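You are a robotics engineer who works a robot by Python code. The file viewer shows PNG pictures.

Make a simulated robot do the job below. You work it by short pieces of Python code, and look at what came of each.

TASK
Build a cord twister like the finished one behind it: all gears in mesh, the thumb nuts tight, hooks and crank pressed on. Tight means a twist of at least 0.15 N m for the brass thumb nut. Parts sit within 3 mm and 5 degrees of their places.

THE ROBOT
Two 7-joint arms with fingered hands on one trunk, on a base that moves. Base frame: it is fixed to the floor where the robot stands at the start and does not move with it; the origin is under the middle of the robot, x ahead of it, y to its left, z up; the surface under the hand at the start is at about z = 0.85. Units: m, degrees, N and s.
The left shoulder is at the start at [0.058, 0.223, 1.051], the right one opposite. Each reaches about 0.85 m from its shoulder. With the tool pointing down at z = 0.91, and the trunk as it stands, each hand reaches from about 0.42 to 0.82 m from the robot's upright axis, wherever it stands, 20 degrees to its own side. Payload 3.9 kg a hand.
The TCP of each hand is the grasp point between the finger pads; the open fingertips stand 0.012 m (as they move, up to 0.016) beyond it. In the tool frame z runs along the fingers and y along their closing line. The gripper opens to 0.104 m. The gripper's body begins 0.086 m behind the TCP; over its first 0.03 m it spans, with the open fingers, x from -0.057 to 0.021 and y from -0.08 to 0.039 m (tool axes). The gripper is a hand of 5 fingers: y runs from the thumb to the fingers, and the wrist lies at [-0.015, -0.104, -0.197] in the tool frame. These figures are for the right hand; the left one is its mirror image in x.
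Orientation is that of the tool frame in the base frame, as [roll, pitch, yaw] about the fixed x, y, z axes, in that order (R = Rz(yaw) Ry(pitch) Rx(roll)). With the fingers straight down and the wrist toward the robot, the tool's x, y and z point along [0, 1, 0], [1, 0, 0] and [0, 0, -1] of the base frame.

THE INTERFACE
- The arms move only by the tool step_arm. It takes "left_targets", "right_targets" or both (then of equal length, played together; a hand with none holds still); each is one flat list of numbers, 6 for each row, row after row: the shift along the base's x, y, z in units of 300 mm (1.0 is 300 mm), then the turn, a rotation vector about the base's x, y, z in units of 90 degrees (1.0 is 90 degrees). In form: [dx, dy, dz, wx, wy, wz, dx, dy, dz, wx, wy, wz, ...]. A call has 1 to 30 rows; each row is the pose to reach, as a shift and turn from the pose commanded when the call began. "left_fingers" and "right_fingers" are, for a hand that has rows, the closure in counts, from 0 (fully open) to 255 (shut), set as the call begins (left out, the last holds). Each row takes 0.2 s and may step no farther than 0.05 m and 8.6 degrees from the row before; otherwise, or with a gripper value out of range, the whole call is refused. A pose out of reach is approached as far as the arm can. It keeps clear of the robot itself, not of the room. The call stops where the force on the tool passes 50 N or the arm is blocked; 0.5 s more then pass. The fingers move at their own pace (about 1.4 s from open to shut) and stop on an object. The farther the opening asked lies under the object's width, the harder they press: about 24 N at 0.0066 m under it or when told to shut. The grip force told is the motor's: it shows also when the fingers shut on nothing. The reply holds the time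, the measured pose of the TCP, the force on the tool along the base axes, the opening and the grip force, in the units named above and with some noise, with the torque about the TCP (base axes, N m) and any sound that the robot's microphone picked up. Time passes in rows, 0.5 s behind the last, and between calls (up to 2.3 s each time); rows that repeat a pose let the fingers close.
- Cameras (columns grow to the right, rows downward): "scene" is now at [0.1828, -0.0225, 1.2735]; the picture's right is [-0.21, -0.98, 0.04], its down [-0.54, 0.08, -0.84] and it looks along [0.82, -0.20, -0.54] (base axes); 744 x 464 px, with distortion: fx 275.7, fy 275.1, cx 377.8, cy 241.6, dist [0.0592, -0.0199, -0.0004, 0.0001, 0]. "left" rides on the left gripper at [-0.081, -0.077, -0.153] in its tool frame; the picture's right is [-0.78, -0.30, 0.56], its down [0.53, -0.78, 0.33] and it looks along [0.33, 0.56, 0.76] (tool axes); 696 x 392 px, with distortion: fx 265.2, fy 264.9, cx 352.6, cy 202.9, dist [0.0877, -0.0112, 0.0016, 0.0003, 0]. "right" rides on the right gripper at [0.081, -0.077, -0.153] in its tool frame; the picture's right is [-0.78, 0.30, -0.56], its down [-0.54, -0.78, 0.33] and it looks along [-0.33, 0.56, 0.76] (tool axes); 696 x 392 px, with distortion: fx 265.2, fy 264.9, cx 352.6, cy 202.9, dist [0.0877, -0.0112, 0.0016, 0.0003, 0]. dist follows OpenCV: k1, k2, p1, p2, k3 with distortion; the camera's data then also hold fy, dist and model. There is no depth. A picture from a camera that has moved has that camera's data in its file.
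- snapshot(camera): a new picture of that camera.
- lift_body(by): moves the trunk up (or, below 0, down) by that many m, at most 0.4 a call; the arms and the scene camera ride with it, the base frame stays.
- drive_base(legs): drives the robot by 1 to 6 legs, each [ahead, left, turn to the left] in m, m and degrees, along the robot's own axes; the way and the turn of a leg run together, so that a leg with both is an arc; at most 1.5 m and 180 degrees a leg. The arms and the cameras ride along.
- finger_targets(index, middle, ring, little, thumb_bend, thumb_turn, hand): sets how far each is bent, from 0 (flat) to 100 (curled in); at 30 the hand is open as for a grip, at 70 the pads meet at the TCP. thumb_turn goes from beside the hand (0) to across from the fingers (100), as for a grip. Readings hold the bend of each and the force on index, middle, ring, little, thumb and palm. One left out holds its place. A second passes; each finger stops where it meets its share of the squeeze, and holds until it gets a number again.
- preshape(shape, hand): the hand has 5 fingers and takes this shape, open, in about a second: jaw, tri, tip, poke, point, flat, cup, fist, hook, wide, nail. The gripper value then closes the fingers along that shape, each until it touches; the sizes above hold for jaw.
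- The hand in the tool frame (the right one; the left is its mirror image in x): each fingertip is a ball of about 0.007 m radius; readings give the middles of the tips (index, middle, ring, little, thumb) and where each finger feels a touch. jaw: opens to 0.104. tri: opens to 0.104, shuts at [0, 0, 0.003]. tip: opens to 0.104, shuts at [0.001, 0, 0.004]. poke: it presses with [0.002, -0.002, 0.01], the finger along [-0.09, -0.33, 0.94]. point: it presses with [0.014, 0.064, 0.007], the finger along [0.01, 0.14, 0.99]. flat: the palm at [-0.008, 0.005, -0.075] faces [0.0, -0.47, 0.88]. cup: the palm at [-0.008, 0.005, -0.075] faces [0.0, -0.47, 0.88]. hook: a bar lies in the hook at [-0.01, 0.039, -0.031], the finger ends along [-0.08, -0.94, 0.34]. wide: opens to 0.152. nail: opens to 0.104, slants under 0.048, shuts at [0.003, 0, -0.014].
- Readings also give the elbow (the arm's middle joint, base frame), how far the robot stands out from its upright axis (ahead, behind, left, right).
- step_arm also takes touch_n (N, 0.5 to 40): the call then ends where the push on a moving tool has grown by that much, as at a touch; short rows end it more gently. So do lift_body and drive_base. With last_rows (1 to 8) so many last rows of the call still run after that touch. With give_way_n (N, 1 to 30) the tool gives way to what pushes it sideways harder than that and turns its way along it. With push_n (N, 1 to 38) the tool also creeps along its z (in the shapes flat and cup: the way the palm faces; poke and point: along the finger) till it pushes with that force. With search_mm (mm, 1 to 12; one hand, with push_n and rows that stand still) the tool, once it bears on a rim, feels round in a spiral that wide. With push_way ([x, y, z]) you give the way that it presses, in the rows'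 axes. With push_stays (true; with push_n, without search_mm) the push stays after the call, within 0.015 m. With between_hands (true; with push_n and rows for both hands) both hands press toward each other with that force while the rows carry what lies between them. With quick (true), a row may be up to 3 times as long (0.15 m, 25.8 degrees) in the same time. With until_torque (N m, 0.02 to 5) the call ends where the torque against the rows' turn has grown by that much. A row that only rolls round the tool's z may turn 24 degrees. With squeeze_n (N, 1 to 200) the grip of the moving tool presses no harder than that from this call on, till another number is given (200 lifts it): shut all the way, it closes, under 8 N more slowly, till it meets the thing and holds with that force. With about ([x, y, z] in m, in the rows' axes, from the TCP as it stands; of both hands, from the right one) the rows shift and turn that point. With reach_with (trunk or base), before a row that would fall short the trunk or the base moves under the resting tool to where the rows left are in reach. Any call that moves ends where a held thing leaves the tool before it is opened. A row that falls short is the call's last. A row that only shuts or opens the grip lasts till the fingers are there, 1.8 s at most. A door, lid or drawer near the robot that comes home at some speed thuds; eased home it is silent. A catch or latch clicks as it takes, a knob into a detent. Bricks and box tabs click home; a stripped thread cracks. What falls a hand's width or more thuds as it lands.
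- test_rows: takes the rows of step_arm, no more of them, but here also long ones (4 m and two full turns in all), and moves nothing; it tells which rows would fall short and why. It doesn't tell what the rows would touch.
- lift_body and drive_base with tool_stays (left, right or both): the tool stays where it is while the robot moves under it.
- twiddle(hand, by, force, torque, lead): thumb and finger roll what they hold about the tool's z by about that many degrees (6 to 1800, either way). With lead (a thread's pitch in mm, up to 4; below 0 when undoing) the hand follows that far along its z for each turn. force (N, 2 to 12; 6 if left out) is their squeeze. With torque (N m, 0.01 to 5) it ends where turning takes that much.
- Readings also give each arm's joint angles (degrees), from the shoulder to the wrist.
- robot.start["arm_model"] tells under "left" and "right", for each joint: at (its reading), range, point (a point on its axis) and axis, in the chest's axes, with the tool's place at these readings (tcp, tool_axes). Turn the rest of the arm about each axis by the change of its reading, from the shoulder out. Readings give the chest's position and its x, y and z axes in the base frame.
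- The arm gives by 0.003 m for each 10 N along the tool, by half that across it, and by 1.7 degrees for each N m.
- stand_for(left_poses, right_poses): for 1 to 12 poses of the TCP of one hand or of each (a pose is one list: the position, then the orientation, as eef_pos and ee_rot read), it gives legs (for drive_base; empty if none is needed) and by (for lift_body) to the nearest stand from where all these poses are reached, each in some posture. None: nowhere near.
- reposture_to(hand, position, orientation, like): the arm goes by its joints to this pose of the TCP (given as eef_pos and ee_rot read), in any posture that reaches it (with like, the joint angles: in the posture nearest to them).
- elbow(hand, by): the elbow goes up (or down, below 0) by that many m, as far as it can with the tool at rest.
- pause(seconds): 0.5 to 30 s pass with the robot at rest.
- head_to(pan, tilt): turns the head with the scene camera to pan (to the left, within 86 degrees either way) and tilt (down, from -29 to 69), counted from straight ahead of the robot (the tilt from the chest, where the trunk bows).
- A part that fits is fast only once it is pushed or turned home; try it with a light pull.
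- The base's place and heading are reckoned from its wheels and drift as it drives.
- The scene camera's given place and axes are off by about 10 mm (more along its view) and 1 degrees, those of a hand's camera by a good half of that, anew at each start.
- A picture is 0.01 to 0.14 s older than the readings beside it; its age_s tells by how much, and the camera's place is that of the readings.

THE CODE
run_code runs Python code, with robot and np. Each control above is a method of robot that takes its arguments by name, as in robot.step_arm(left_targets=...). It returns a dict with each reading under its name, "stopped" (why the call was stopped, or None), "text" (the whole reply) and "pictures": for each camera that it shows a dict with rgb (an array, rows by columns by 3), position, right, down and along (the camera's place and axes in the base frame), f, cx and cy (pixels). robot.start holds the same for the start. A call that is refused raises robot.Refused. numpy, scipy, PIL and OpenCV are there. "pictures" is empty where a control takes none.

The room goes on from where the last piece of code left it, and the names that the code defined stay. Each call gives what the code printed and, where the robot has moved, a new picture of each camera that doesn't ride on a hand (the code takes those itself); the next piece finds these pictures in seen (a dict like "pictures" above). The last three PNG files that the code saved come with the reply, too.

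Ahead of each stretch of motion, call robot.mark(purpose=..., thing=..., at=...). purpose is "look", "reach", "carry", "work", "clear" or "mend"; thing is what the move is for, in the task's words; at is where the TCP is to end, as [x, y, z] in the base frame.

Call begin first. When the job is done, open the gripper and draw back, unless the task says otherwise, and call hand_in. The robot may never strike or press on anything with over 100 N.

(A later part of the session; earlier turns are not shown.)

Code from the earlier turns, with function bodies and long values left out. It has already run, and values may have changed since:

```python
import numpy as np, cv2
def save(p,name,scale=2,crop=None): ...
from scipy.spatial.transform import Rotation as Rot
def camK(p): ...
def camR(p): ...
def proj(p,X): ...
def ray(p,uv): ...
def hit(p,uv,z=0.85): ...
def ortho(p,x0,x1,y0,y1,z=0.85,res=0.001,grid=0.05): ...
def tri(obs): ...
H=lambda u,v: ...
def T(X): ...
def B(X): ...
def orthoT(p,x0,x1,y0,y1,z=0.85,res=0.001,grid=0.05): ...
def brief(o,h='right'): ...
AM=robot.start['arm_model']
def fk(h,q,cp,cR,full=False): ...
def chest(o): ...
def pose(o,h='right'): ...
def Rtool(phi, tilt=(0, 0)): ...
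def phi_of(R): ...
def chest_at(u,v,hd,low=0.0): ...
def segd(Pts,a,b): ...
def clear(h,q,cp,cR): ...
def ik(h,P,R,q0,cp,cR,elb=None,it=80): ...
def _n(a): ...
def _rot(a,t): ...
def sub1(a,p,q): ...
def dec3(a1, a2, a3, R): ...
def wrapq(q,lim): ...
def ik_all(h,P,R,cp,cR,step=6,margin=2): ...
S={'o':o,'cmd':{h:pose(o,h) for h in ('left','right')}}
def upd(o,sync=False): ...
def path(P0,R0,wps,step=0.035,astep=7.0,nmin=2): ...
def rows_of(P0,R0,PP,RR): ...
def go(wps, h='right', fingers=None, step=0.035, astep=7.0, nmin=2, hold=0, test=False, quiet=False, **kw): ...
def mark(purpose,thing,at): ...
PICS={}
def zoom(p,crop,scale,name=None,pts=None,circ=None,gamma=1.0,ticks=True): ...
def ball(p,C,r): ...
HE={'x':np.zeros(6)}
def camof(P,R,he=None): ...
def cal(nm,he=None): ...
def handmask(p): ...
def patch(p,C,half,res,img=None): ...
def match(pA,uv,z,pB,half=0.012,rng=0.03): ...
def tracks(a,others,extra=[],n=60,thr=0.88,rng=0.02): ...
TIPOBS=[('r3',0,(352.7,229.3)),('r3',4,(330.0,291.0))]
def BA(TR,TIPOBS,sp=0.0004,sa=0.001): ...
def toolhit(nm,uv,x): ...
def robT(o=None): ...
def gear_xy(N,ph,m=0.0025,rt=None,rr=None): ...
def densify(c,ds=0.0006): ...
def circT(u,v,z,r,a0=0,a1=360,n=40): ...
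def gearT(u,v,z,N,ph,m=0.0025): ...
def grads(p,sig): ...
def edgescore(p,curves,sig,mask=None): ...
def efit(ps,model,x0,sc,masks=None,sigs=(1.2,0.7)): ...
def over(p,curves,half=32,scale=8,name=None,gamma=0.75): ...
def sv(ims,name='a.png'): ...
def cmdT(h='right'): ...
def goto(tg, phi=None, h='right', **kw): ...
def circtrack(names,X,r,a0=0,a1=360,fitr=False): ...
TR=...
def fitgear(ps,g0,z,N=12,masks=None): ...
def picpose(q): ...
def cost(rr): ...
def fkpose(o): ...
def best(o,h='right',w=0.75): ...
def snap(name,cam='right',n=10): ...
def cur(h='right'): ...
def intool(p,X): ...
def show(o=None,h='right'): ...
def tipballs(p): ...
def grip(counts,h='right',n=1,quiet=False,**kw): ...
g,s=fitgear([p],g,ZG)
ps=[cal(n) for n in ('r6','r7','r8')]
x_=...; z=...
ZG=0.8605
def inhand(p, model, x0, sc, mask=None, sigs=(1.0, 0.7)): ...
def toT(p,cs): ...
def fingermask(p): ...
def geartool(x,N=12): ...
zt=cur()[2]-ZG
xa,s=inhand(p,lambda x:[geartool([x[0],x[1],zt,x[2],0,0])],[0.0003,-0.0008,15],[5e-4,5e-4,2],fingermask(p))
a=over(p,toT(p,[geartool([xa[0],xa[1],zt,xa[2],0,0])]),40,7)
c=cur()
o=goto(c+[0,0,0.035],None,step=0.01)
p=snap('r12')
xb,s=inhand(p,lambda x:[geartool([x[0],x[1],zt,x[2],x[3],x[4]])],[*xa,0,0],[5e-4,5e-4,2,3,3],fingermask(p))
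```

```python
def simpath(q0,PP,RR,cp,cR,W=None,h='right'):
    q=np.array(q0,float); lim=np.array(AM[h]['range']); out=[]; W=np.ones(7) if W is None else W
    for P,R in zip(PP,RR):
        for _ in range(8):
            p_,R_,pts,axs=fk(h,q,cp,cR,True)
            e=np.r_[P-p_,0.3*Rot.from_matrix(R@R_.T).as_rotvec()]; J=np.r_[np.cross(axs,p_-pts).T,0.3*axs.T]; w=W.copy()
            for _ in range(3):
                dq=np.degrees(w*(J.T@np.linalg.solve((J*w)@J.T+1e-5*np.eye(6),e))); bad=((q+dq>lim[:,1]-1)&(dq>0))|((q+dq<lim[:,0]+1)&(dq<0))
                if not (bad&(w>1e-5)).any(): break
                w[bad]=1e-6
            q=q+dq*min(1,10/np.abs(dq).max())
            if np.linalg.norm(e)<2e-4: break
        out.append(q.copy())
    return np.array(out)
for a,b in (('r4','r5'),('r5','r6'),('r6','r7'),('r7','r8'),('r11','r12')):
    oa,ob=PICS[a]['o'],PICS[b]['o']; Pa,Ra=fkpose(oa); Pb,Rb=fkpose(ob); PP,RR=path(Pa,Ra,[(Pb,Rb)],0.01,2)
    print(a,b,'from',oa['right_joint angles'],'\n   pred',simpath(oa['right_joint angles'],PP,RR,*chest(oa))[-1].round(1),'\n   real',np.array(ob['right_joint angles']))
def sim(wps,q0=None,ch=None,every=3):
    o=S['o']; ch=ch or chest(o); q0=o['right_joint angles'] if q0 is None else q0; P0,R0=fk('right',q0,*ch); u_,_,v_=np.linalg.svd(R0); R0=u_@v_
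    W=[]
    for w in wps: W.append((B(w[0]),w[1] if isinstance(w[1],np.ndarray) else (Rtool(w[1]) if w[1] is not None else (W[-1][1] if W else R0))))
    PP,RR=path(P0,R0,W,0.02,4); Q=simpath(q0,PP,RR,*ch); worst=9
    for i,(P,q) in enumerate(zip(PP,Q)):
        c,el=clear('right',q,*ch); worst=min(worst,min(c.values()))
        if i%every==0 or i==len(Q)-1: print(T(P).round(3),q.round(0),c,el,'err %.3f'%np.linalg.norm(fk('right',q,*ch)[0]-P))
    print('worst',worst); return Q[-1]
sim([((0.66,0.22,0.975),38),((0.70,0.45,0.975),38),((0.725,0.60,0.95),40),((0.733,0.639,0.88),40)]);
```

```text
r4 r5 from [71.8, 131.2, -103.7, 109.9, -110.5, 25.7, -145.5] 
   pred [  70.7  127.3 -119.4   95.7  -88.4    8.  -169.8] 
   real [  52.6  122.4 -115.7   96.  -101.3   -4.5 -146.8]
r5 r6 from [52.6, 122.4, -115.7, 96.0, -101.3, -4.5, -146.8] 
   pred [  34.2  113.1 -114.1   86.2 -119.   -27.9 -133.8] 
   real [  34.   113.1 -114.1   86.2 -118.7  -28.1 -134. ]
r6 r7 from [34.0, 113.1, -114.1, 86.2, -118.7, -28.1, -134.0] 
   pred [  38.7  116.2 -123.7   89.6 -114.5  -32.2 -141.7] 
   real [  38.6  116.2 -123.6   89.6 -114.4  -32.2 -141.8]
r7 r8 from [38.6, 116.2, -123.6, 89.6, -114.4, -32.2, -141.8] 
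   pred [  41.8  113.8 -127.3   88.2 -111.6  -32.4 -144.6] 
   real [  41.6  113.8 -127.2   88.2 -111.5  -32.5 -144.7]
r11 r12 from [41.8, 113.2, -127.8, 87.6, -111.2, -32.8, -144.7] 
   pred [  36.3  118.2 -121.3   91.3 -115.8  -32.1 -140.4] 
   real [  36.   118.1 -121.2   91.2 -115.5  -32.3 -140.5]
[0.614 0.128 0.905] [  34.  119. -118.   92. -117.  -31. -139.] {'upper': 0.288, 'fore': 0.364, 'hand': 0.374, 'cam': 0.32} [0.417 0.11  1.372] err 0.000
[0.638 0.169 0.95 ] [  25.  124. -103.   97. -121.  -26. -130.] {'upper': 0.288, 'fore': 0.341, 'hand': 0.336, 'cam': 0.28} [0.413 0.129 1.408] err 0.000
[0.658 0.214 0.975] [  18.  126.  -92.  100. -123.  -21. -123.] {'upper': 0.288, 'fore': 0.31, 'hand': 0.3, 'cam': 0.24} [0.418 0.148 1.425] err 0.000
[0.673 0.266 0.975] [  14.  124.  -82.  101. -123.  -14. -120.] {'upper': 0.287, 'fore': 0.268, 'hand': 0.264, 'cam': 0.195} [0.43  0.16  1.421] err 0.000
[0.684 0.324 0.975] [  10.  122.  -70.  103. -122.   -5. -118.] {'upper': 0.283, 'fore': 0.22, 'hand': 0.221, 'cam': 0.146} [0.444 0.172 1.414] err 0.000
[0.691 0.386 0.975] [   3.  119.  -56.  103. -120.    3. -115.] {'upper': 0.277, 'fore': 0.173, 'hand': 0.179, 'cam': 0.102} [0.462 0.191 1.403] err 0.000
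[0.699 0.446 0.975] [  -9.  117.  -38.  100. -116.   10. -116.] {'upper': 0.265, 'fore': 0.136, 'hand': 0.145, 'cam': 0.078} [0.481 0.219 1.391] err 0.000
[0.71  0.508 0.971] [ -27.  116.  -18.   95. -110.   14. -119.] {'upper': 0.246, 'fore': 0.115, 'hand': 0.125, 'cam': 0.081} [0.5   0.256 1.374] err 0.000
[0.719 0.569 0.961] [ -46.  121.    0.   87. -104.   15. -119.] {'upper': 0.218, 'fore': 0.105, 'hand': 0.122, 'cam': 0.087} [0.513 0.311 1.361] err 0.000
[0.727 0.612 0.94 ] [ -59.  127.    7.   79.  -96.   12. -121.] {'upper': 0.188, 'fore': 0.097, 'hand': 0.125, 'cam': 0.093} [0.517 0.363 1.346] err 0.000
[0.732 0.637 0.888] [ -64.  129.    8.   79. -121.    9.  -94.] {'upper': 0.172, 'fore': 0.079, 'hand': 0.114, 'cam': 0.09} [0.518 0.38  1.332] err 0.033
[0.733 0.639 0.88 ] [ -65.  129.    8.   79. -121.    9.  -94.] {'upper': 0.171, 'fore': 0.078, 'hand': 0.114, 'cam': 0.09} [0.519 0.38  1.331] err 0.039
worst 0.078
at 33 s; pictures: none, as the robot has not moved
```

```python
def selfmotion(q0,ch,dz,h='right'):
    q=np.array(q0,float); P,R=fk(h,q,*ch); z0=fk(h,q,*ch,True)[2][3][2]; lim=np.array(AM[h]['range'])
    for _ in range(400):
        p_,R_,pts,axs=fk(h,q,*ch,True); J=np.r_[np.cross(axs,p_-pts).T,0.3*axs.T]; n=np.linalg.svd(J)[2][-1]
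        Je=np.cross(axs,pts[3]-pts); Je[3:]=0; gz=Je[:,2]@n; rem=z0+dz-pts[3][2]
        if abs(rem)<0.001: break
        e=np.r_[P-p_,0.3*Rot.from_matrix(R@R_.T).as_rotvec()]
        qn=q+np.degrees(np.linalg.pinv(J)@e+n*np.clip(rem/gz,-0.03,0.03))
        if (qn<lim[:,0]).any() or (qn>lim[:,1]).any(): break
        q=qn
    return q
def sim(wps,q0=None,ch=None,every=None):
    o=S['o']; ch=ch or chest(o); q0=o['right_joint angles'] if q0 is None else q0; P0,R0=fk('right',q0,*ch); u_,_,v_=np.linalg.svd(R0); R0=u_@v_
    W=[]
    for w in wps: W.append((B(w[0]),w[1] if isinstance(w[1],np.ndarray) else (Rtool(w[1]) if w[1] is not None else (W[-1][1] if W else R0))))
    PP,RR=path(P0,R0,W,0.02,4); Q=simpath(q0,PP,RR,*ch); worst=(9,''); err=0; lim=np.array(AM['right']['range'])
    for i,(P,q) in enumerate(zip(PP,Q)):
        c,el=clear('right',q,*ch); worst=min(worst,(min(c.values()),min(c,key=c.get))); err=max(err,np.linalg.norm(fk('right',q,*ch)[0]-P))
        if every and i%every==0: print('    ',T(P).round(3),q.round(0),c,el)
    mg=np.minimum(Q-lim[:,0],lim[:,1]-Q).min(0); dq=np.abs(np.diff(np.vstack([q0,Q]),axis=0)).max()
    print('  end',Q[-1].round(0),'elbow',el,'worst',worst,'err %.3f'%err,'margin j%d %.0f'%(mg.argmin()+1,mg.min()),'min|q6| %.0f'%np.abs(Q[:,5]).min(),'maxdq %.0f'%dq); return Q[-1]
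carry=[((0.66,0.22,0.975),38),((0.70,0.45,0.975),38),((0.725,0.60,0.95),40),((0.733,0.639,0.88),40)]
ch=chest(S['o'])
for dz in (0,-0.03,-0.06,-0.1,-0.14,-0.18):
    q=selfmotion(S['o']['right_joint angles'],ch,dz); print(dz,q.round(0),clear('right',q,*ch)[1]); sim(carry,q)
print('family at base')
for q in ik_all('right',B((0.733,0.639,0.88)),Rtool(40),*ch,step=10): print(q.round(0),*clear('right',q,*ch))
```

```text
0 [  36.  118. -121.   91. -116.  -32. -140.] [0.418 0.108 1.365]
  end [ -65.  129.    8.   79. -121.    9.  -94.] elbow [0.519 0.38  1.331] worst (0.078, 'cam') err 0.039 margin j1 1 min|q6| 0 maxdq 15
-0.03 [  62.  128. -125.   91. -160.  -20. -110.] [0.355 0.051 1.336]
  end [ -64.  134.    3.   78. -126.    6.  -83.] elbow [0.511 0.403 1.341] worst (0.078, 'cam') err 0.039 margin j1 2 min|q6| 0 maxdq 10
-0.06 [  63.  128. -125.   91. -163.  -19. -107.] [0.352 0.049 1.334]
  end [ -64.  133.    4.   79. -127.    7.  -84.] elbow [0.514 0.396 1.339] worst (0.077, 'fore') err 0.039 margin j5 1 min|q6| 0 maxdq 15
-0.1 [  63.  128. -125.   91. -163.  -19. -107.] [0.352 0.049 1.334]
  end [ -64.  133.    4.   79. -127.    7.  -84.] elbow [0.514 0.396 1.339] worst (0.077, 'fore') err 0.039 margin j5 1 min|q6| 0 maxdq 15
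-0.14 [  63.  128. -125.   91. -163.  -19. -107.] [0.352 0.049 1.334]
  end [ -64.  133.    4.   79. -127.    7.  -84.] elbow [0.514 0.396 1.339] worst (0.077, 'fore') err 0.039 margin j5 1 min|q6| 0 maxdq 15
-0.18 [  63.  128. -125.   91. -163.  -19. -107.] [0.352 0.049 1.334]
  end [ -64.  133.    4.   79. -127.    7.  -84.] elbow [0.514 0.396 1.339] worst (0.077, 'fore') err 0.039 margin j5 1 min|q6| 0 maxdq 15
family at base
[ 28.  44.  -8.  68.  35. -60.  12.] {'upper': 0.095, 'fore': 0.043, 'hand': 0.133, 'cam': 0.117} [0.461 0.335 1.058]
[  28.   44.   -8.   68. -145.   60. -168.] {'upper': 0.095, 'fore': 0.043, 'hand': 0.133, 'cam': 0.117} [0.461 0.335 1.058]
[ 28.  39.   1.  68.  29. -63.   7.] {'upper': 0.079, 'fore': 0.036, 'hand': 0.133, 'cam': 0.117} [0.447 0.351 1.041]
[ 28.  33.   9.  68.  24. -66.   1.] {'upper': 0.06, 'fore': 0.024, 'hand': 0.133, 'cam': 0.117} [0.432 0.37  1.028]
[ 30.  28.  17.  68.  18. -68.  -5.] {'upper': 0.038, 'fore': 0.01, 'hand': 0.133, 'cam': 0.117} [0.417 0.392 1.019]
[ 32.  23.  24.  68.  12. -69. -11.] {'upper': 0.015, 'fore': -0.009, 'hand': 0.133, 'cam': 0.117} [0.404 0.416 1.015]
[ 34.  18.  32.  68.   6. -70. -17.] {'upper': -0.005, 'fore': -0.029, 'hand': 0.133, 'cam': 0.117} [0.392 0.441 1.014]
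[ 38.  14.  39.  68.  -0. -70. -23.] {'upper': -0.016, 'fore': -0.052, 'hand': 0.133, 'cam': 0.117} [0.381 0.466 1.019]
[ 41.  10.  47.  68.  -7. -70. -29.] {'upper': -0.012, 'fore': -0.055, 'hand': 0.133, 'cam': 0.117} [0.372 0.49  1.028]
[ 46.   7.  55.  68. -13. -69. -35.] {'upper': 0.001, 'fore': -0.056, 'hand': 0.133, 'cam': 0.117} [0.365 0.514 1.041]
[ 50.   4.  63.  68. -19. -68. -41.] {'upper': 0.014, 'fore': -0.057, 'hand': 0.133, 'cam': 0.117} [0.361 0.535 1.058]
[ 50.   4.  63.  68. 161.  68. 139.] {'upper': 0.014, 'fore': -0.057, 'hand': 0.133, 'cam': 0.117} [0.361 0.535 1.058]
[ 55.   2.  71.  68. -24. -65. -47.] {'upper': 0.026, 'fore': -0.056, 'hand': 0.133, 'cam': 0.117} [0.36  0.555 1.077]
[ 55.   2.  71.  68. 156.  65. 133.] {'upper': 0.026, 'fore': -0.056, 'hand': 0.133, 'cam': 0.117} [0.36  0.555 1.077]
[ 60.   0.  80.  68. -30. -63. -53.] {'upper': 0.038, 'fore': -0.053, 'hand': 0.133, 'cam': 0.117} [0.361 0.57  1.1  ]
[ 60.   0.  80.  68. 150.  63. 127.] {'upper': 0.038, 'fore': -0.053, 'hand': 0.133, 'cam': 0.117} [0.361 0.57  1.1  ]
[ 66.  -0.  88.  68. -36. -60. -58.] {'upper': 0.047, 'fore': -0.055, 'hand': 0.133, 'cam': 0.117} [0.364 0.583 1.124]
[ 66.  -0.  88.  68. 144.  60. 122.] {'upper': 0.047, 'fore': -0.055, 'hand': 0.133, 'cam': 0.117} [0.364 0.583 1.124]
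[ 71.   0.  96.  68. -41. -56. -64.] {'upper': 0.055, 'fore': -0.058, 'hand': 0.133, 'cam': 0.117} [0.37  0.591 1.15 ]
[ 71.   0.  96.  68. 139.  56. 116.] {'upper': 0.055, 'fore': -0.058, 'hand': 0.133, 'cam': 0.117} [0.37  0.591 1.15 ]
[ 76.   1. 105.  68. -46. -52. -69.] {'upper': 0.061, 'fore': -0.042, 'hand': 0.133, 'cam': 0.117} [0.378 0.595 1.176]
[ 76.   1. 105.  68. 134.  52. 111.] {'upper': 0.061, 'fore': -0.042, 'hand': 0.133, 'cam': 0.117} [0.378 0.595 1.176]
[ 81.   3. 113.  68. -51. -48. -74.] {'upper': 0.067, 'fore': -0.025, 'hand': 0.133, 'cam': 0.117} [0.389 0.595 1.202]
[ 81.   3. 113.  68. 129.  48. 106.] {'upper': 0.067, 'fore': -0.025, 'hand': 0.133, 'cam': 0.117} [0.389 0.595 1.202]
[ 86.   5. 121.  68. -56. -43. -79.] {'upper': 0.076, 'fore': -0.009, 'hand': 0.133, 'cam': 0.117} [0.4   0.591 1.226]
[ 86.   5. 121.  68. 124.  43. 101.] {'upper': 0.076, 'fore': -0.009, 'hand': 0.133, 'cam': 0.117} [0.4   0.591 1.226]
[ 90.   8. 129.  68. -60. -38. -83.] {'upper': 0.087, 'fore': 0.006, 'hand': 0.133, 'cam': 0.117} [0.414 0.582 1.249]
[ 90.   8. 129.  68. 120.  38.  97.] {'upper': 0.087, 'fore': 0.006, 'hand': 0.133, 'cam': 0.117} [0.414 0.582 1.249]
[ 94.  12. 137.  68. -65. -33. -88.] {'upper': 0.099, 'fore': 0.02, 'hand': 0.133, 'cam': 0.117} [0.428 0.569 1.269]
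[ 94.  12. 137.  68. 115.  33.  92.] {'upper': 0.099, 'fore': 0.02, 'hand': 0.133, 'cam': 0.117} [0.428 0.569 1.269]
[ 98.  16. 145.  68. -69. -28. -92.] {'upper': 0.111, 'fore': 0.032, 'hand': 0.133, 'cam': 0.117} [0.443 0.553 1.286]
[ 98.  16. 145.  68. 111.  28.  88.] {'upper': 0.111, 'fore': 0.032, 'hand': 0.133, 'cam': 0.117} [0.443 0.553 1.286]
[  98.   56. -145.   68.   77.  -18.   55.] {'upper': 0.135, 'fore': 0.07, 'hand': 0.133, 'cam': 0.117} [0.528 0.368 1.269]
[  98.   56. -145.   68. -103.   18. -125.] {'upper': 0.135, 'fore': 0.07, 'hand': 0.133, 'cam': 0.117} [0.528 0.368 1.269]
[  91.   60. -131.   68.   73.  -23.   51.] {'upper': 0.134, 'fore': 0.069, 'hand': 0.133, 'cam': 0.117} [0.53  0.349 1.249]
[  91.   60. -131.   68. -107.   23. -129.] {'upper': 0.134, 'fore': 0.069, 'hand': 0.133, 'cam': 0.117} [0.53  0.349 1.249]
[  82.   63. -114.   68.   69.  -29.   47.] {'upper': 0.132, 'fore': 0.068, 'hand': 0.133, 'cam': 0.117} [0.529 0.333 1.227]
[  82.   63. -114.   68. -112.   29. -133.] {'upper': 0.132, 'fore': 0.068, 'hand': 0.133, 'cam': 0.117} [0.529 0.333 1.227]
[ 70.  65. -95.  68.  64. -34.  42.] {'upper': 0.13, 'fore': 0.066, 'hand': 0.133, 'cam': 0.117} [0.525 0.321 1.202]
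[  70.   65.  -95.   68. -116.   34. -138.] {'upper': 0.13, 'fore': 0.066, 'hand': 0.133, 'cam': 0.117} [0.525 0.321 1.202]
[ 57.  64. -75.  68.  60. -39.  38.] {'upper': 0.127, 'fore': 0.063, 'hand': 0.133, 'cam': 0.117} [0.519 0.313 1.177]
[  57.   64.  -75.   68. -120.   39. -142.] {'upper': 0.127, 'fore': 0.063, 'hand': 0.133, 'cam': 0.117} [0.519 0.313 1.177]
[ 47.  62. -57.  68.  55. -44.  33.] {'upper': 0.124, 'fore': 0.06, 'hand': 0.133, 'cam': 0.117} [0.511 0.309 1.151]
[  47.   62.  -57.   68. -125.   44. -147.] {'upper': 0.124, 'fore': 0.06, 'hand': 0.133, 'cam': 0.117} [0.511 0.309 1.151]
[ 39.  58. -42.  68.  50. -48.  28.] {'upper': 0.12, 'fore': 0.057, 'hand': 0.133, 'cam': 0.117} [0.501 0.309 1.125]
[  39.   58.  -42.   68. -130.   48. -152.] {'upper': 0.12, 'fore': 0.057, 'hand': 0.133, 'cam': 0.117} [0.501 0.309 1.125]
[ 33.  54. -28.  68.  45. -53.  23.] {'upper': 0.115, 'fore': 0.053, 'hand': 0.133, 'cam': 0.117} [0.489 0.313 1.1  ]
[  33.   54.  -28.   68. -135.   53. -157.] {'upper': 0.115, 'fore': 0.053, 'hand': 0.133, 'cam': 0.117} [0.489 0.313 1.1  ]
[ 30.  49. -17.  68.  40. -57.  18.] {'upper': 0.107, 'fore': 0.049, 'hand': 0.133, 'cam': 0.117} [0.476 0.322 1.078]
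[  30.   49.  -17.   68. -140.   57. -162.] {'upper': 0.107, 'fore': 0.049, 'hand': 0.133, 'cam': 0.117} [0.476 0.322 1.078]
at 33 s; pictures: none, as the robot has not moved
```

```python
for qb in ([91,60,-131,68,-107,23,-129],[70,65,-95,68,-116,34,-138],[47,62,-57,68,-125,44,-147]):
    print('base posture',qb)
    for nm,tg,ph in [('or1',(0.745,0.18,0.875),0),('green',(0.655,0.055,0.875),10),('or2',(0.36,0.395,0.875),10)]:
        print(' ',nm); w=[((0.72,0.6,0.96),30),((0.70,0.42,0.975),ph),((tg[0],min(tg[1],0.33),0.96),ph),(tg,ph)]
        q=sim(w,qb); q=sim(w[:-1][::-1]+[((0.733,0.639,0.88),10)],q)
q1=sim([((0.65,0.20,0.975),38),((0.69,0.40,0.985),38)])
for dz in (-0.1,-0.15,-0.2):
    q=selfmotion(q1,ch,dz); print(dz,q.round(0),clear('right',q,*ch))
q1=sim([((0.625,0.15,0.96),30),((0.65,0.23,0.99),20)])
for dz in (-0.1,-0.15,-0.2):
    q=selfmotion(q1,ch,dz); print(dz,q.round(0),clear('right',q,*ch))
```

```text
base posture [91, 60, -131, 68, -107, 23, -129]
  or1
  end [ 118.  125. -129.   81. -126.   41. -143.] elbow [0.37  0.065 1.166] worst (0.07, 'fore') err 0.000 margin j3 16 min|q6| 25 maxdq 5
  end [  92.   55. -131.   69. -121.   44.  -88.] elbow [0.526 0.382 1.251] worst (0.048, 'fore') err 0.000 margin j3 15 min|q6| 42 maxdq 6
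  green
  end [  78.  131. -128.   87.  -88.    6. -169.] elbow [0.33 0.03 1.29] worst (0.07, 'fore') err 0.029 margin j7 3 min|q6| 6 maxdq 20
  end [  72.   59.  -97.   69. -131.   54.  -98.] elbow [0.524 0.351 1.201] worst (0.039, 'fore') err 0.015 margin j7 3 min|q6| 5 maxdq 9
  or2
  end [  84.   76. -132.  152. -151.   97.  -42.] elbow [0.521 0.259 1.235] worst (0.018, 'hand') err 0.077 margin j4 -8 min|q6| 25 maxdq 66
  end [  76.   59. -104.   69. -129.   52.  -96.] elbow [0.526 0.356 1.21 ] worst (0.024, 'hand') err 0.061 margin j4 -13 min|q6| 48 maxdq 30
base posture [70, 65, -95, 68, -116, 34, -138]
  or1
  end [  78.  111. -122.   81. -123.   20. -116.] elbow [0.423 0.089 1.269] worst (0.069, 'fore') err 0.000 margin j3 25 min|q6| 20 maxdq 5
  end [  69.   59.  -92.   69. -133.   55.  -99.] elbow [0.523 0.348 1.193] worst (0.038, 'fore') err 0.000 margin j2 27 min|q6| 21 maxdq 6
  green
  end [  70.  126. -130.   86.  -82.   -1. -168.] elbow [0.358 0.046 1.306] worst (0.069, 'fore') err 0.016 margin j7 4 min|q6| 1 maxdq 11
  end [  73.   59.  -98.   69. -131.   53.  -97.] elbow [0.525 0.352 1.202] worst (0.04, 'fore') err 0.015 margin j7 1 min|q6| 2 maxdq 11
  or2
  end [  85.   79. -131.  151. -149.   95.  -46.] elbow [0.518 0.244 1.238] worst (0.015, 'hand') err 0.077 margin j4 -7 min|q6| 36 maxdq 36
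  end [  70.   59.  -94.   69. -132.   55.  -99.] elbow [0.524 0.35  1.196] worst (0.021, 'hand') err 0.060 margin j4 -12 min|q6| 50 maxdq 30
base posture [47, 62, -57, 68, -125, 44, -147]
  or1
  end [  51.  107. -109.   81. -135.   11.  -91.] elbow [0.449 0.119 1.302] worst (0.061, 'fore') err 0.000 margin j7 28 min|q6| 8 maxdq 7
  end [  48.   56.  -55.   69. -145.   64. -110.] elbow [0.506 0.337 1.135] worst (0.029, 'fore') err 0.000 margin j5 19 min|q6| 8 maxdq 7
  green
  end [  66.  123. -132.   81. -138.   -9. -108.] elbow [0.374 0.057 1.313] worst (0.062, 'fore') err 0.000 margin j3 15 min|q6| 1 maxdq 7
  end [  47.   56.  -54.   69. -146.   64. -111.] elbow [0.505 0.337 1.132] worst (0.029, 'fore') err 0.000 margin j2 18 min|q6| 0 maxdq 7
  or2
  end [  84.   77. -131.  151. -150.   96.  -44.] elbow [0.52  0.252 1.236] worst (0.015, 'hand') err 0.077 margin j4 -7 min|q6| 45 maxdq 38
  end [  73.   59.  -99.   69. -131.   53.  -97.] elbow [0.525 0.352 1.203] worst (0.021, 'hand') err 0.062 margin j4 -12 min|q6| 49 maxdq 39
  end [  -0.  121.  -52.  103. -119.    4. -114.] elbow [0.462 0.201 1.412] worst (0.094, 'cam') err 0.000 margin j2 21 min|q6| 0 maxdq 5
-0.1 [  55.  110.  -81.  103. -104.   30. -149.] ({'upper': 0.281, 'fore': 0.164, 'hand': 0.169, 'cam': 0.094}, array([0.442, 0.114, 1.313]))
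-0.15 [  85.  110. -101.  103. -108.   40. -154.] ({'upper': 0.28, 'fore': 0.164, 'hand': 0.169, 'cam': 0.094}, array([0.432, 0.097, 1.262]))
-0.2 [ 110.  113. -116.  103. -112.   50. -159.] ({'upper': 0.277, 'fore': 0.164, 'hand': 0.169, 'cam': 0.094}, array([0.423, 0.093, 1.213]))
  end [  48.  131.  -95.  111. -110.   13. -133.] elbow [0.359 0.075 1.391] worst (0.193, 'cam') err 0.000 margin j2 16 min|q6| 1 maxdq 10
-0.1 [  80.  134. -102.  111. -108.   36. -152.] ({'upper': 0.289, 'fore': 0.266, 'hand': 0.268, 'cam': 0.193}, array([0.318, 0.026, 1.291]))
-0.15 [  93.  136. -104.  111. -110.   45. -157.] ({'upper': 0.289, 'fore': 0.266, 'hand': 0.268, 'cam': 0.193}, array([0.305, 0.02 , 1.241]))
-0.2 [ 106.  138. -105.  111. -113.   55. -162.] ({'upper': 0.289, 'fore': 0.266, 'hand': 0.268, 'cam': 0.193}, array([0.297, 0.025, 1.191]))
at 33 s; pictures: none, as the robot has not moved
```

```python
mark('carry','the white gear',(0.733,0.639,0.88))
o=go([((0.65,0.20,0.975),38),((0.69,0.41,0.985),38)])
ez=o['right_elbow'][2]
o=upd(robot.elbow(hand='right',by=float(1.265-ez))); show()
w=[((0.715,0.54,0.96),40),((0.72,0.585,0.935),40)]
q=sim(w+[((0.733,0.639,0.88),40)])
p=snap('r13'); zoom(p,(0,0,696,392),2.5,'r.png',gamma=0.8);
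```

```text
pos [0.6891 0.409  0.9875] read-pos [ 0.5  0.6 -1.5] cmd-pos [ 0.9  1.  -2.5] phi 37.7 z [ 0.001 -0.   ] F [-0.4 -0.8  0.1] M [ 0.01 -0.01  0.  ] open 0.0285 grip 7.2 ff [7.8, 0.1, 0.0, 0.0, 7.0, 0.1]
  q [-0.1, 120.1, -50.5, 103.8, -117.6, 5.6, -115.5] card 0.088 cam elbow [0.462 0.202 1.411] t 36.3 [340.0, -120.0]
pos [0.6888 0.4078 0.9856] read-pos [0.7 1.9 0.6] cmd-pos [ 1.2  2.2 -0.6] phi 37.6 z [ 0.001 -0.   ] F [-0.2  0.1  0. ] M [ 0.01 -0.    0.  ] open 0.0292 grip 6.5 ff [7.8, 0.1, 0.0, 0.0, 7.2, 0.0]
  q [80.9, 108.8, -97.2, 103.9, -108.4, 39.6, -151.7] card 0.088 cam elbow [0.435 0.102 1.267] t 39.0 
  end [  74.   65. -100.   68. -114.   33. -137.] elbow [0.525 0.324 1.208] worst (0.066, 'fore') err 0.000 margin j7 21 min|q6| 33 maxdq 4
at 39 s; pictures: scene, r.png
```

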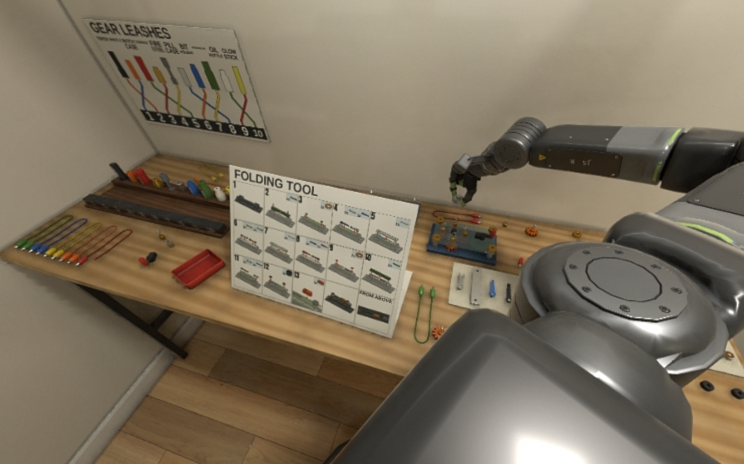

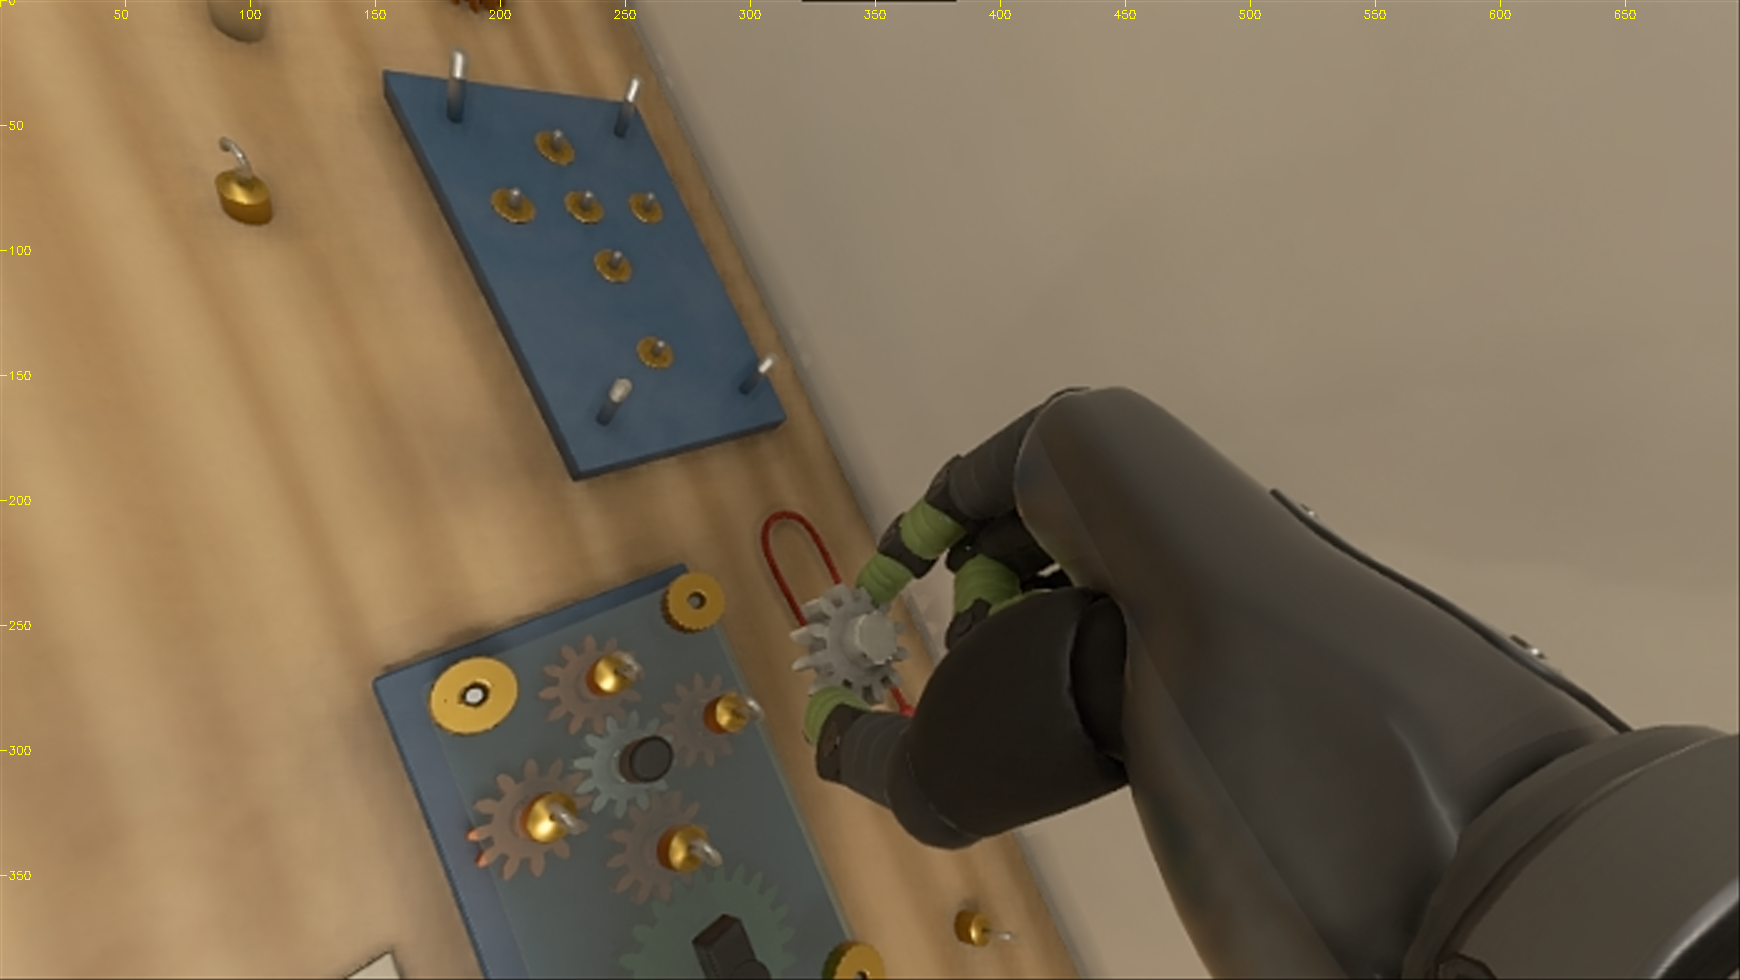

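```python
o=go([((0.712,0.53,0.965),40),((0.722,0.60,0.925),40)])
p=snap('r14'); zoom(p,(170,110,420,370),6,'a.png',gamma=0.8)
zoom(cal('r13'),(145,10,325,200),7,'b.png',gamma=0.8);
```

```text
pos [0.7215 0.6002 0.9252] read-pos [ 0.6  1.6 -0.6] cmd-pos [ 0.5 -0.2 -0.2] phi 39.9 z [0.002 0.001] F [ 0.5 -0.5 -0.7] M [ 0.03 -0.02  0.01] open 0.0292 grip 6.7 ff [7.8, 0.1, 0.1, 0.0, 7.1, 0.0]
  q [81.1, 74.9, -103.6, 81.0, -116.2, 36.9, -135.3] card 0.084 fore elbow [0.523 0.271 1.237] t 41.0 [120.0, -10.0]
at 41 s; pictures: scene, a.png, b.png
```

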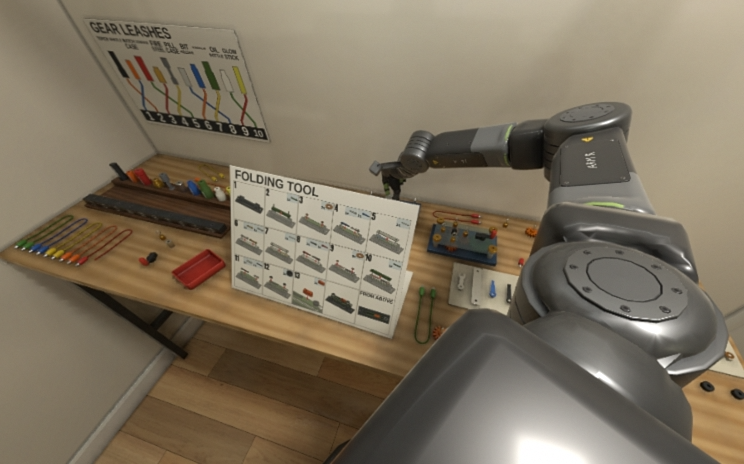

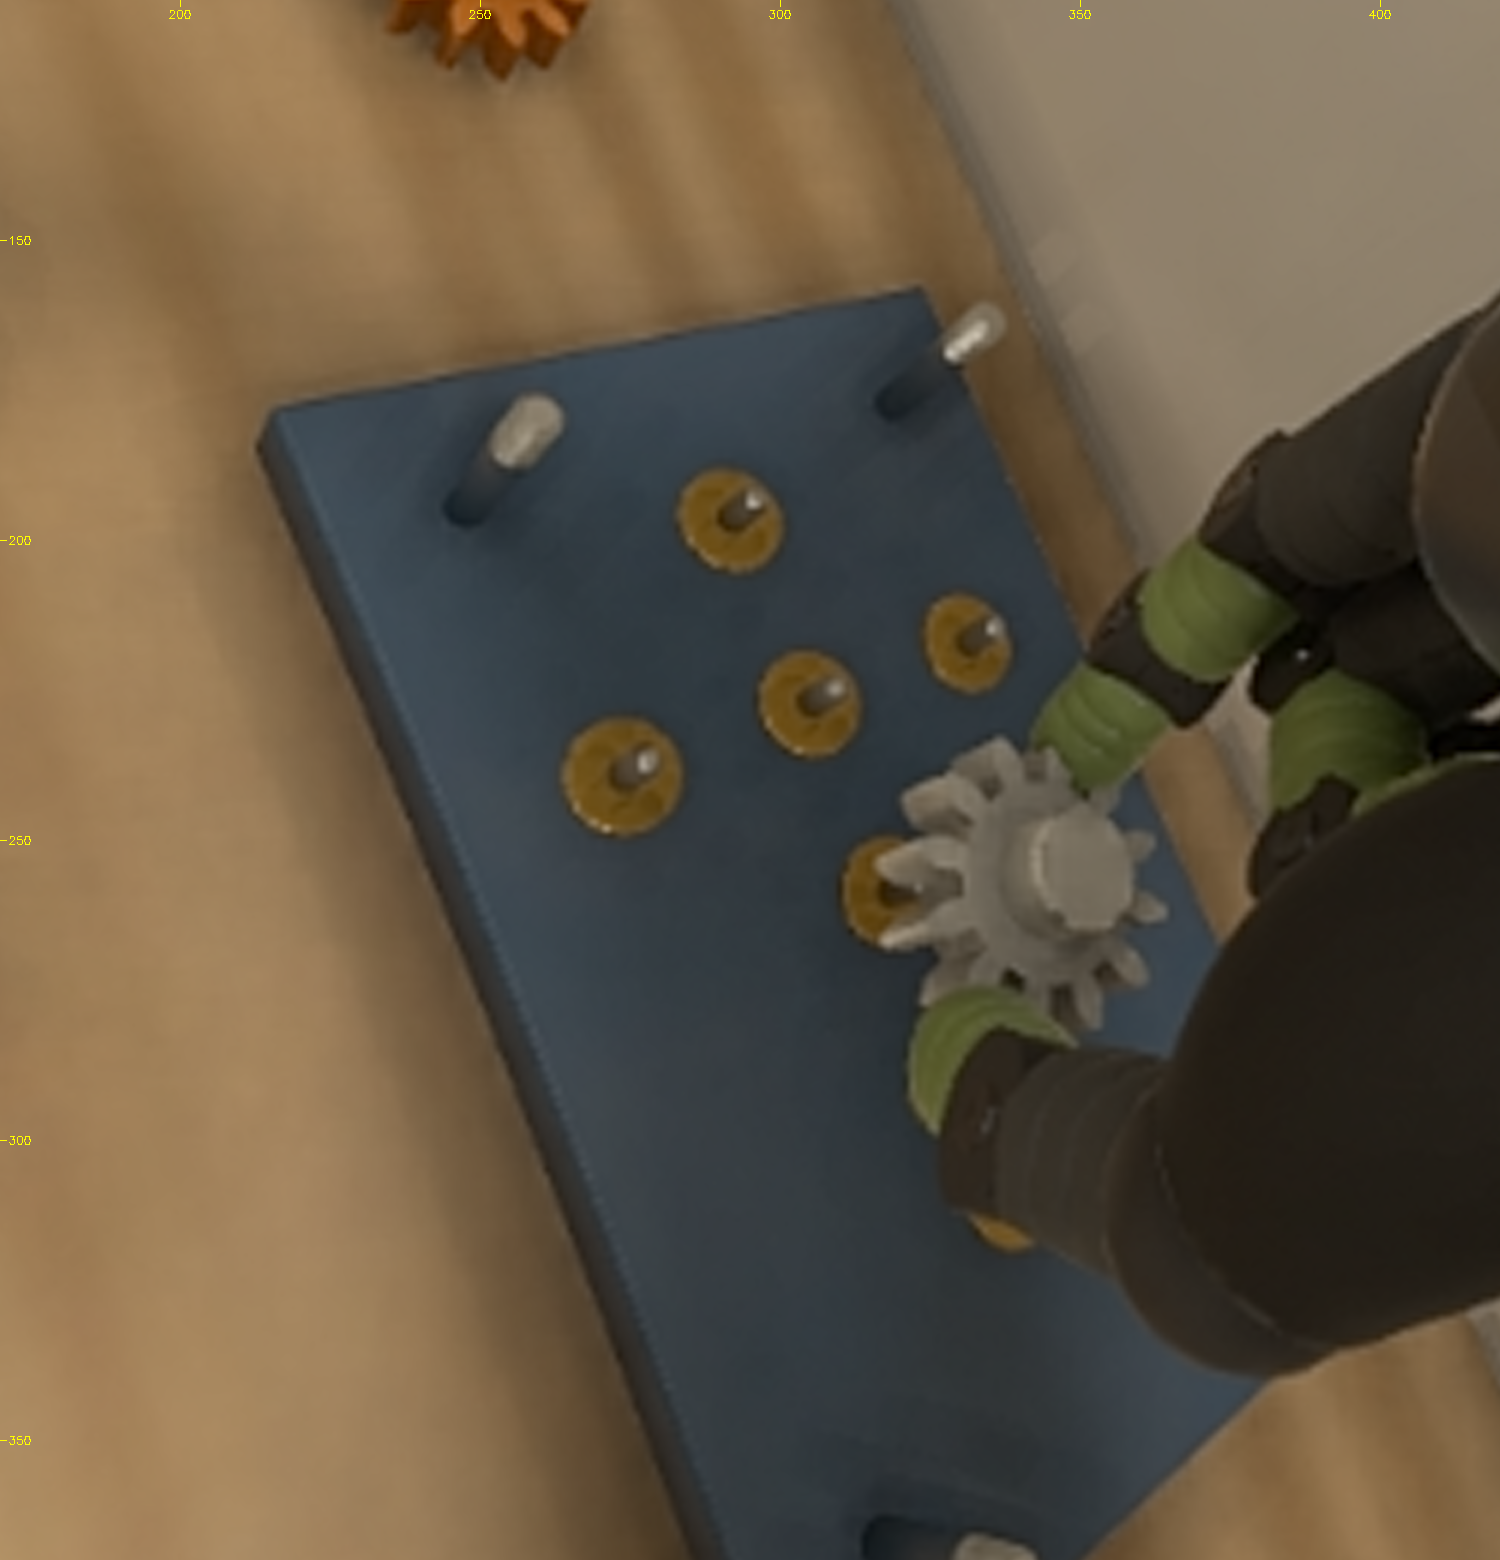

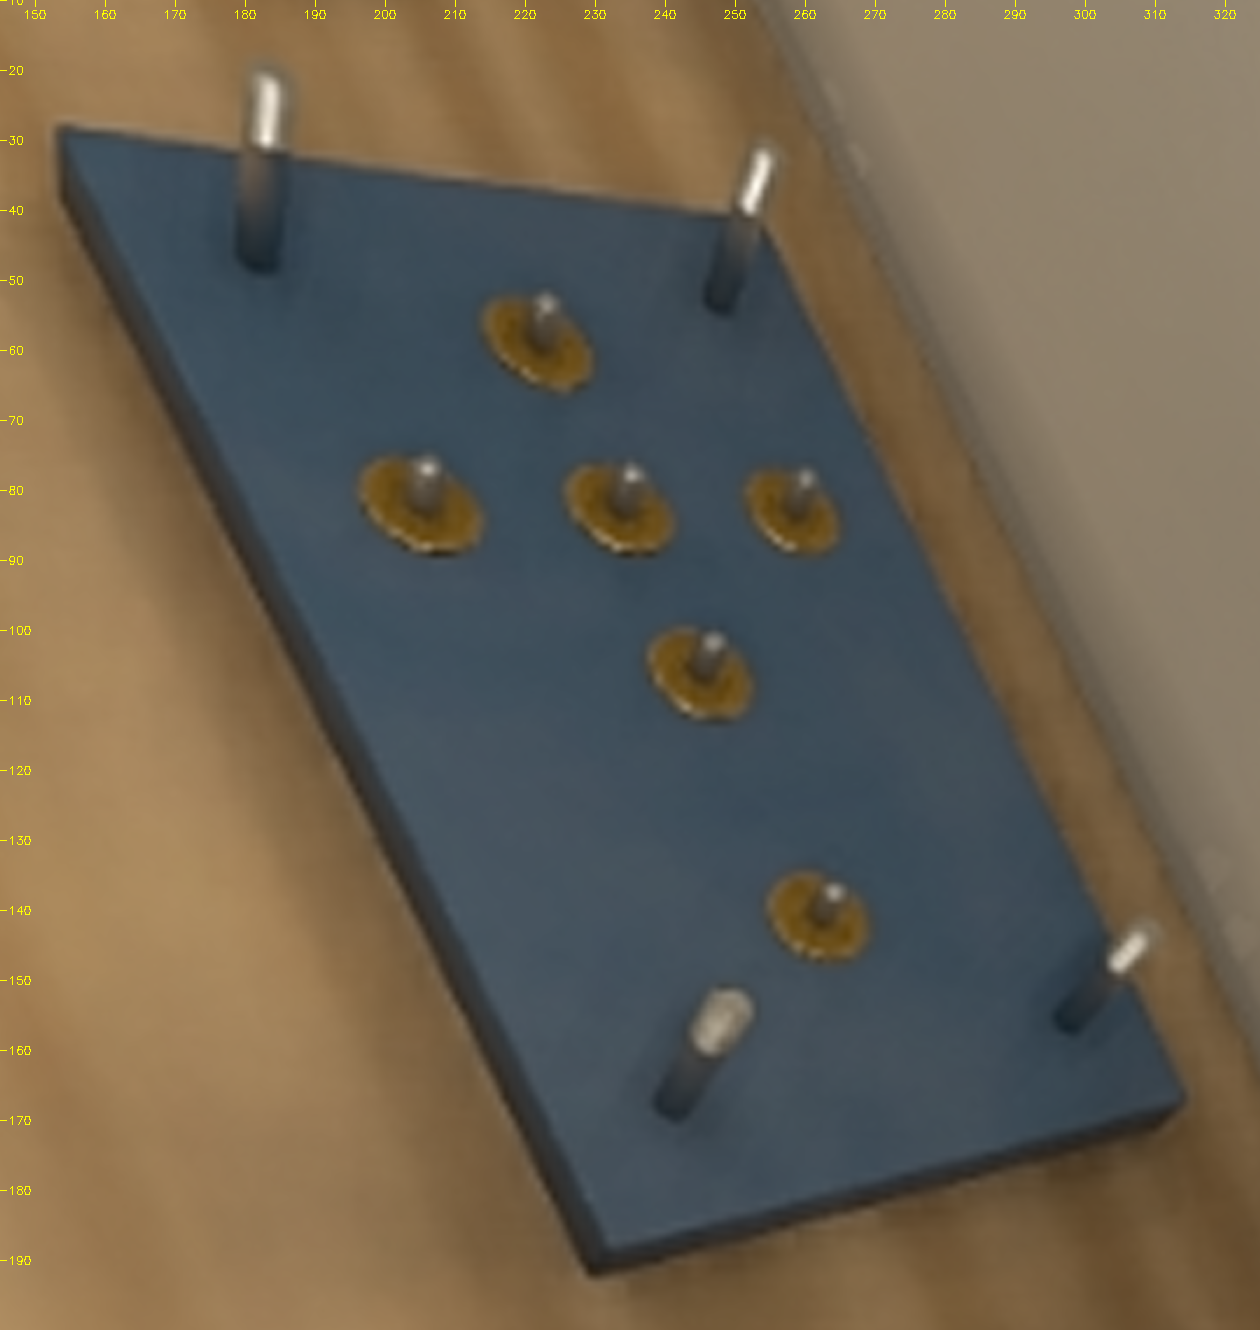

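```python
A13,A14=cal('r13'),cal('r14')
W13={'C':(233.5,82.8),'L':(221.8,59),'F':(205,82),'K':(258,83),'R':(245,106.3),'G':(261.8,140.8)}
W14={'C':(305,227.3),'L':(291.8,196.7),'F':(273.8,239.3),'K':(331.2,217.2)}
WT={}
for k in W13:
    t={}
    for n,p,Wd in (('r13',A13,W13),('r14',A14,W14)):
        if k in Wd:
            c=T(hit(p,Wd[k],0.863)[0]); x_,s=efit([p],lambda x,p:[circT(x[0],x[1],0.863,x[2])],[c[0],c[1],0.008],[5e-4,5e-4,3e-4],sigs=(0.7,)); t[n]=proj(p,B((x_[0],x_[1],0.863)))[0]; print(k,n,x_.round(4),round(s,2))
    WT[k]=t
Z14=lambda u,v:(170+u/6,110+v/6); Z13=lambda u,v:(145+u/7,10+v/7)
man={'cornerFL':{'r13':Z13(58,124),'r14':Z14(272,410)},'cornerKL':{'r13':Z13(760,218),'r14':Z14(922,286)},
 'postFLtop':{'r13':Z13(267,78),'r14':Z14(537,418)},'postKLtop':{'r13':Z13(766,152),'r14':Z14(986,322)},
 'postFLbot':{'r13':Z13(259,258),'r14':Z14(465,508)},'postKLbot':{'r13':Z13(719,303),'r14':Z14(891,403)},
 'pinC':{'r13':Z13(632,474),'r14':Z14(835,690)},'pinF':{'r13':Z13(428,467),'r14':Z14(646,762)},'pinL':{'r13':Z13(546,302),'r14':Z14(753,499)}}
man={k:{n:np.array(u) for n,u in t.items()} for k,t in man.items()}
NF={}
for nm_,X in (('nutFL',(0.6125,0.4435,0.902)),('nutKL',(0.6845,0.4435,0.902))):
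    NF[nm_]=circtrack(['r4','r13'],X,0.0107)
new=[WT[k] for k in W14]+[man['cornerFL'],man['cornerKL']]+list(NF.values())
TR0=list(TR); TR=TR0+new
x,Xs,rr,C=BA(TR,TIPOBS,0.0003,0.0007); HE['x']=x[:6]
for k,X,e in zip(list(W14)+['cFL','cKL']+list(NF),Xs[-len(new):],rr[-len(new):]): print(k,T(X).round(4),np.linalg.norm(e).round(1))
for k,t in man.items(): X,e=tri([(cal(n),u) for n,u in t.items()]); print(k,T(X).round(4),e)
```

```text
C r13 [0.7319 0.6358 0.0076] 0.56
C r14 [0.7359 0.6347 0.0083] 0.63
L r13 [0.7317 0.6667 0.0078] 0.55
L r14 [0.7353 0.6656 0.0083] 0.61
F r13 [0.7025 0.637  0.0072] 0.57
F r14 [0.7049 0.6341 0.0083] 0.6
K r13 [0.7625 0.6361 0.0077] 0.54
K r14 [0.767  0.6352 0.0083] 0.62
R r13 [0.7341 0.6063 0.0074] 0.56
G r13 [0.7347 0.5598 0.0074] 0.56
r4 [0.6128 0.442  0.0108] 0.6 [63.  78.6]
r13 [0.6142 0.4414 0.0105] 0.73 [190.1 277.5]
r4 [0.6846 0.4419 0.0106] 0.58 [173.1  61.2]
r13 [0.6856 0.4419 0.0104] 0.55 [278.  239.9]
he mm [-2.19  5.35 -2.42] deg [ 0.11 -0.53  0.28] sd [0.96 0.82 1.67 0.11 0.14 0.1 ] odo [ 0.0012 -0.0045  0.0007  0.0023 -0.003   0.0046]
median res 0.45 tips px [[-0.6, -0.6], [0.5, 0.4]]
C [0.7339 0.6344 0.8665] 1.2
L [0.7336 0.6648 0.8669] 0.8
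F [0.703  0.6339 0.8686] 0.7
K [0.7646 0.6347 0.8664] 1.4
cFL [0.6799 0.6951 0.8661] 0.5
cKL [0.7874 0.6968 0.8652] 0.5
nutFL [0.6149 0.4424 0.9027] 0.4
nutKL [0.6867 0.4422 0.9023] 0.9
cornerFL [0.68   0.6954 0.8656] [array([0.2, 0. ]), array([-0.3,  0.1])]
cornerKL [0.7873 0.6968 0.8652] [array([ 0.3, -0.2]), array([-0.4,  0.2])]
postFLtop [0.6972 0.6762 0.8982] [array([ 0.8, -0.1]), array([-0.9,  0.3])]
postKLtop [0.7691 0.6765 0.899 ] [array([ 0.2, -0.1]), array([-0.2,  0.1])]
postFLbot [0.698  0.6767 0.8654] [array([ 0.2, -0. ]), array([-0.3,  0.1])]
postKLbot [0.7705 0.6772 0.8657] [array([ 0.4, -0.2]), array([-0.5,  0.2])]
pinC [0.7337 0.6341 0.8756] [array([ 0.3, -0.1]), array([-0.4,  0.2])]
pinF [0.7032 0.634  0.8756] [array([ 0.5, -0.1]), array([-0.6,  0.2])]
pinL [0.7334 0.6649 0.8757] [array([ 0.4, -0.1]), array([-0.5,  0.2])]
at 41 s; pictures: none, as the robot has not moved
```

```python
A13=cal('r13')
for k,uv,z in [('cFL',Z13(58,124),0.865),('cKL',Z13(760,218),0.865),('cFR',Z13(606,1250),0.865),('cKR',Z13(1186,1099),0.865),('pFLb',Z13(259,258),0.865),('pKLb',Z13(719,303),0.865),('pFRb',Z13(671,1104),0.865),('pKRb',Z13(1068,1022),0.865),('pFRt',Z13(730,1008),0.899),('pKRt',Z13(1143,932),0.899)]+[(k,W13[k],0.8665) for k in W13]: print(k,T(hit(A13,uv,z)[0]).round(4))
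PIN={'C':(0,0),'L':(0,0.0306),'R':(0,-0.0306),'F':(-0.0306,0),'K':(0.0306,0),'G':(0,-0.0765)}
POST={'FL':(-0.036,0.042),'KL':(0.036,0.042),'FR':(-0.036,-0.104),'KR':(0.036,-0.104)}
ZB,ZW=0.865,0.8665
def bxy(b,d): a=np.radians(b[2]); return np.array([b[0]+np.cos(a)*d[0]-np.sin(a)*d[1],b[1]+np.sin(a)*d[0]+np.cos(a)*d[1]])
BE=[-0.054,0.054,-0.1235,0.0615]
def seg(b,d0,d1,z,n=30): return np.c_[np.linspace(bxy(b,d0),bxy(b,d1),n),np.full(n,z)]
def basem(b,pins='CLRFKG',edges='FLKR',dz=0):
    c=[circT(*bxy(b,PIN[k]),ZW+dz,0.0082,n=30) for k in pins]; E={'F':((BE[0],BE[2]),(BE[0],BE[3])),'K':((BE[1],BE[2]),(BE[1],BE[3])),'L':((BE[0],BE[3]),(BE[1],BE[3])),'R':((BE[0],BE[2]),(BE[1],BE[2]))}
    return c+[seg(b,*E[k],ZB+dz) for k in edges]
BP=np.array([0.7339,0.6344,0.4])
mark('carry','the white gear',(0.7339,0.6344,0.878))
o=goto((0.7339,0.6344,0.8915),42,step=0.015)
p=snap('r15')
xb,s=inhand(p,lambda x:[geartool([x[0],x[1],zt,x[2],0,0])],xb[:3],[5e-4,5e-4,2],fingermask(p)); print('gear in hand',xb,s)
b,s=efit([p],lambda x,p:basem(x,'LF','L'),BP,[5e-4,5e-4,0.4]); print(b,s,'pin in tool',intool(p,(b[0],b[1],0.876)))
zoom(p,(240,140,400,330),6,'a.png',circ=[proj(p,B(c)) for c in basem(b)+toT(p,[geartool([xb[0],xb[1],zt,xb[2],0,0])])],gamma=0.8);
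```

```text
cFL [0.68   0.6959 0.865 ]
cKL [0.7868 0.6966 0.865 ]
cFR [0.6803 0.5122 0.865 ]
cKR [0.7873 0.5134 0.865 ]
pFLb [0.6979 0.677  0.865 ]
pKLb [0.7703 0.6775 0.865 ]
pFRb [0.6983 0.5323 0.865 ]
pKRb [0.7709 0.5327 0.865 ]
pFRt [0.6976 0.5313 0.899 ]
pKRt [0.769  0.5323 0.899 ]
C [0.7334 0.6343 0.8665]
L [0.7333 0.6649 0.8665]
F [0.703  0.6344 0.8665]
K [0.7638 0.6348 0.8665]
R [0.7336 0.6039 0.8665]
G [0.7339 0.5588 0.8665]
pos [0.7329 0.6338 0.8906] read-pos [1.5 0.2 0. ] cmd-pos [1.5 0.4 0.7] phi 41.9 z [-0.001  0.   ] F [-0.   1.1 -0.3] M [ 0.02  0.01 -0.01] open 0.0277 grip 7.0 ff [7.3, 0.0, 0.0, 0.1, 6.5, 0.0]
  q [77.0, 66.4, -103.9, 69.7, -111.3, 31.5, -140.0] card 0.073 fore elbow [0.527 0.317 1.22 ] t 42.5 [100.0, 0.0]
gear in hand [-0.00075597 -0.00072416 15.66819919] 0.11960494272540793
[0.73459956 0.63414213 0.53659938] 0.538582482667603 pin in tool [-0.00089857  0.00144092  0.01459744]
at 43 s; pictures: scene, a.png
```

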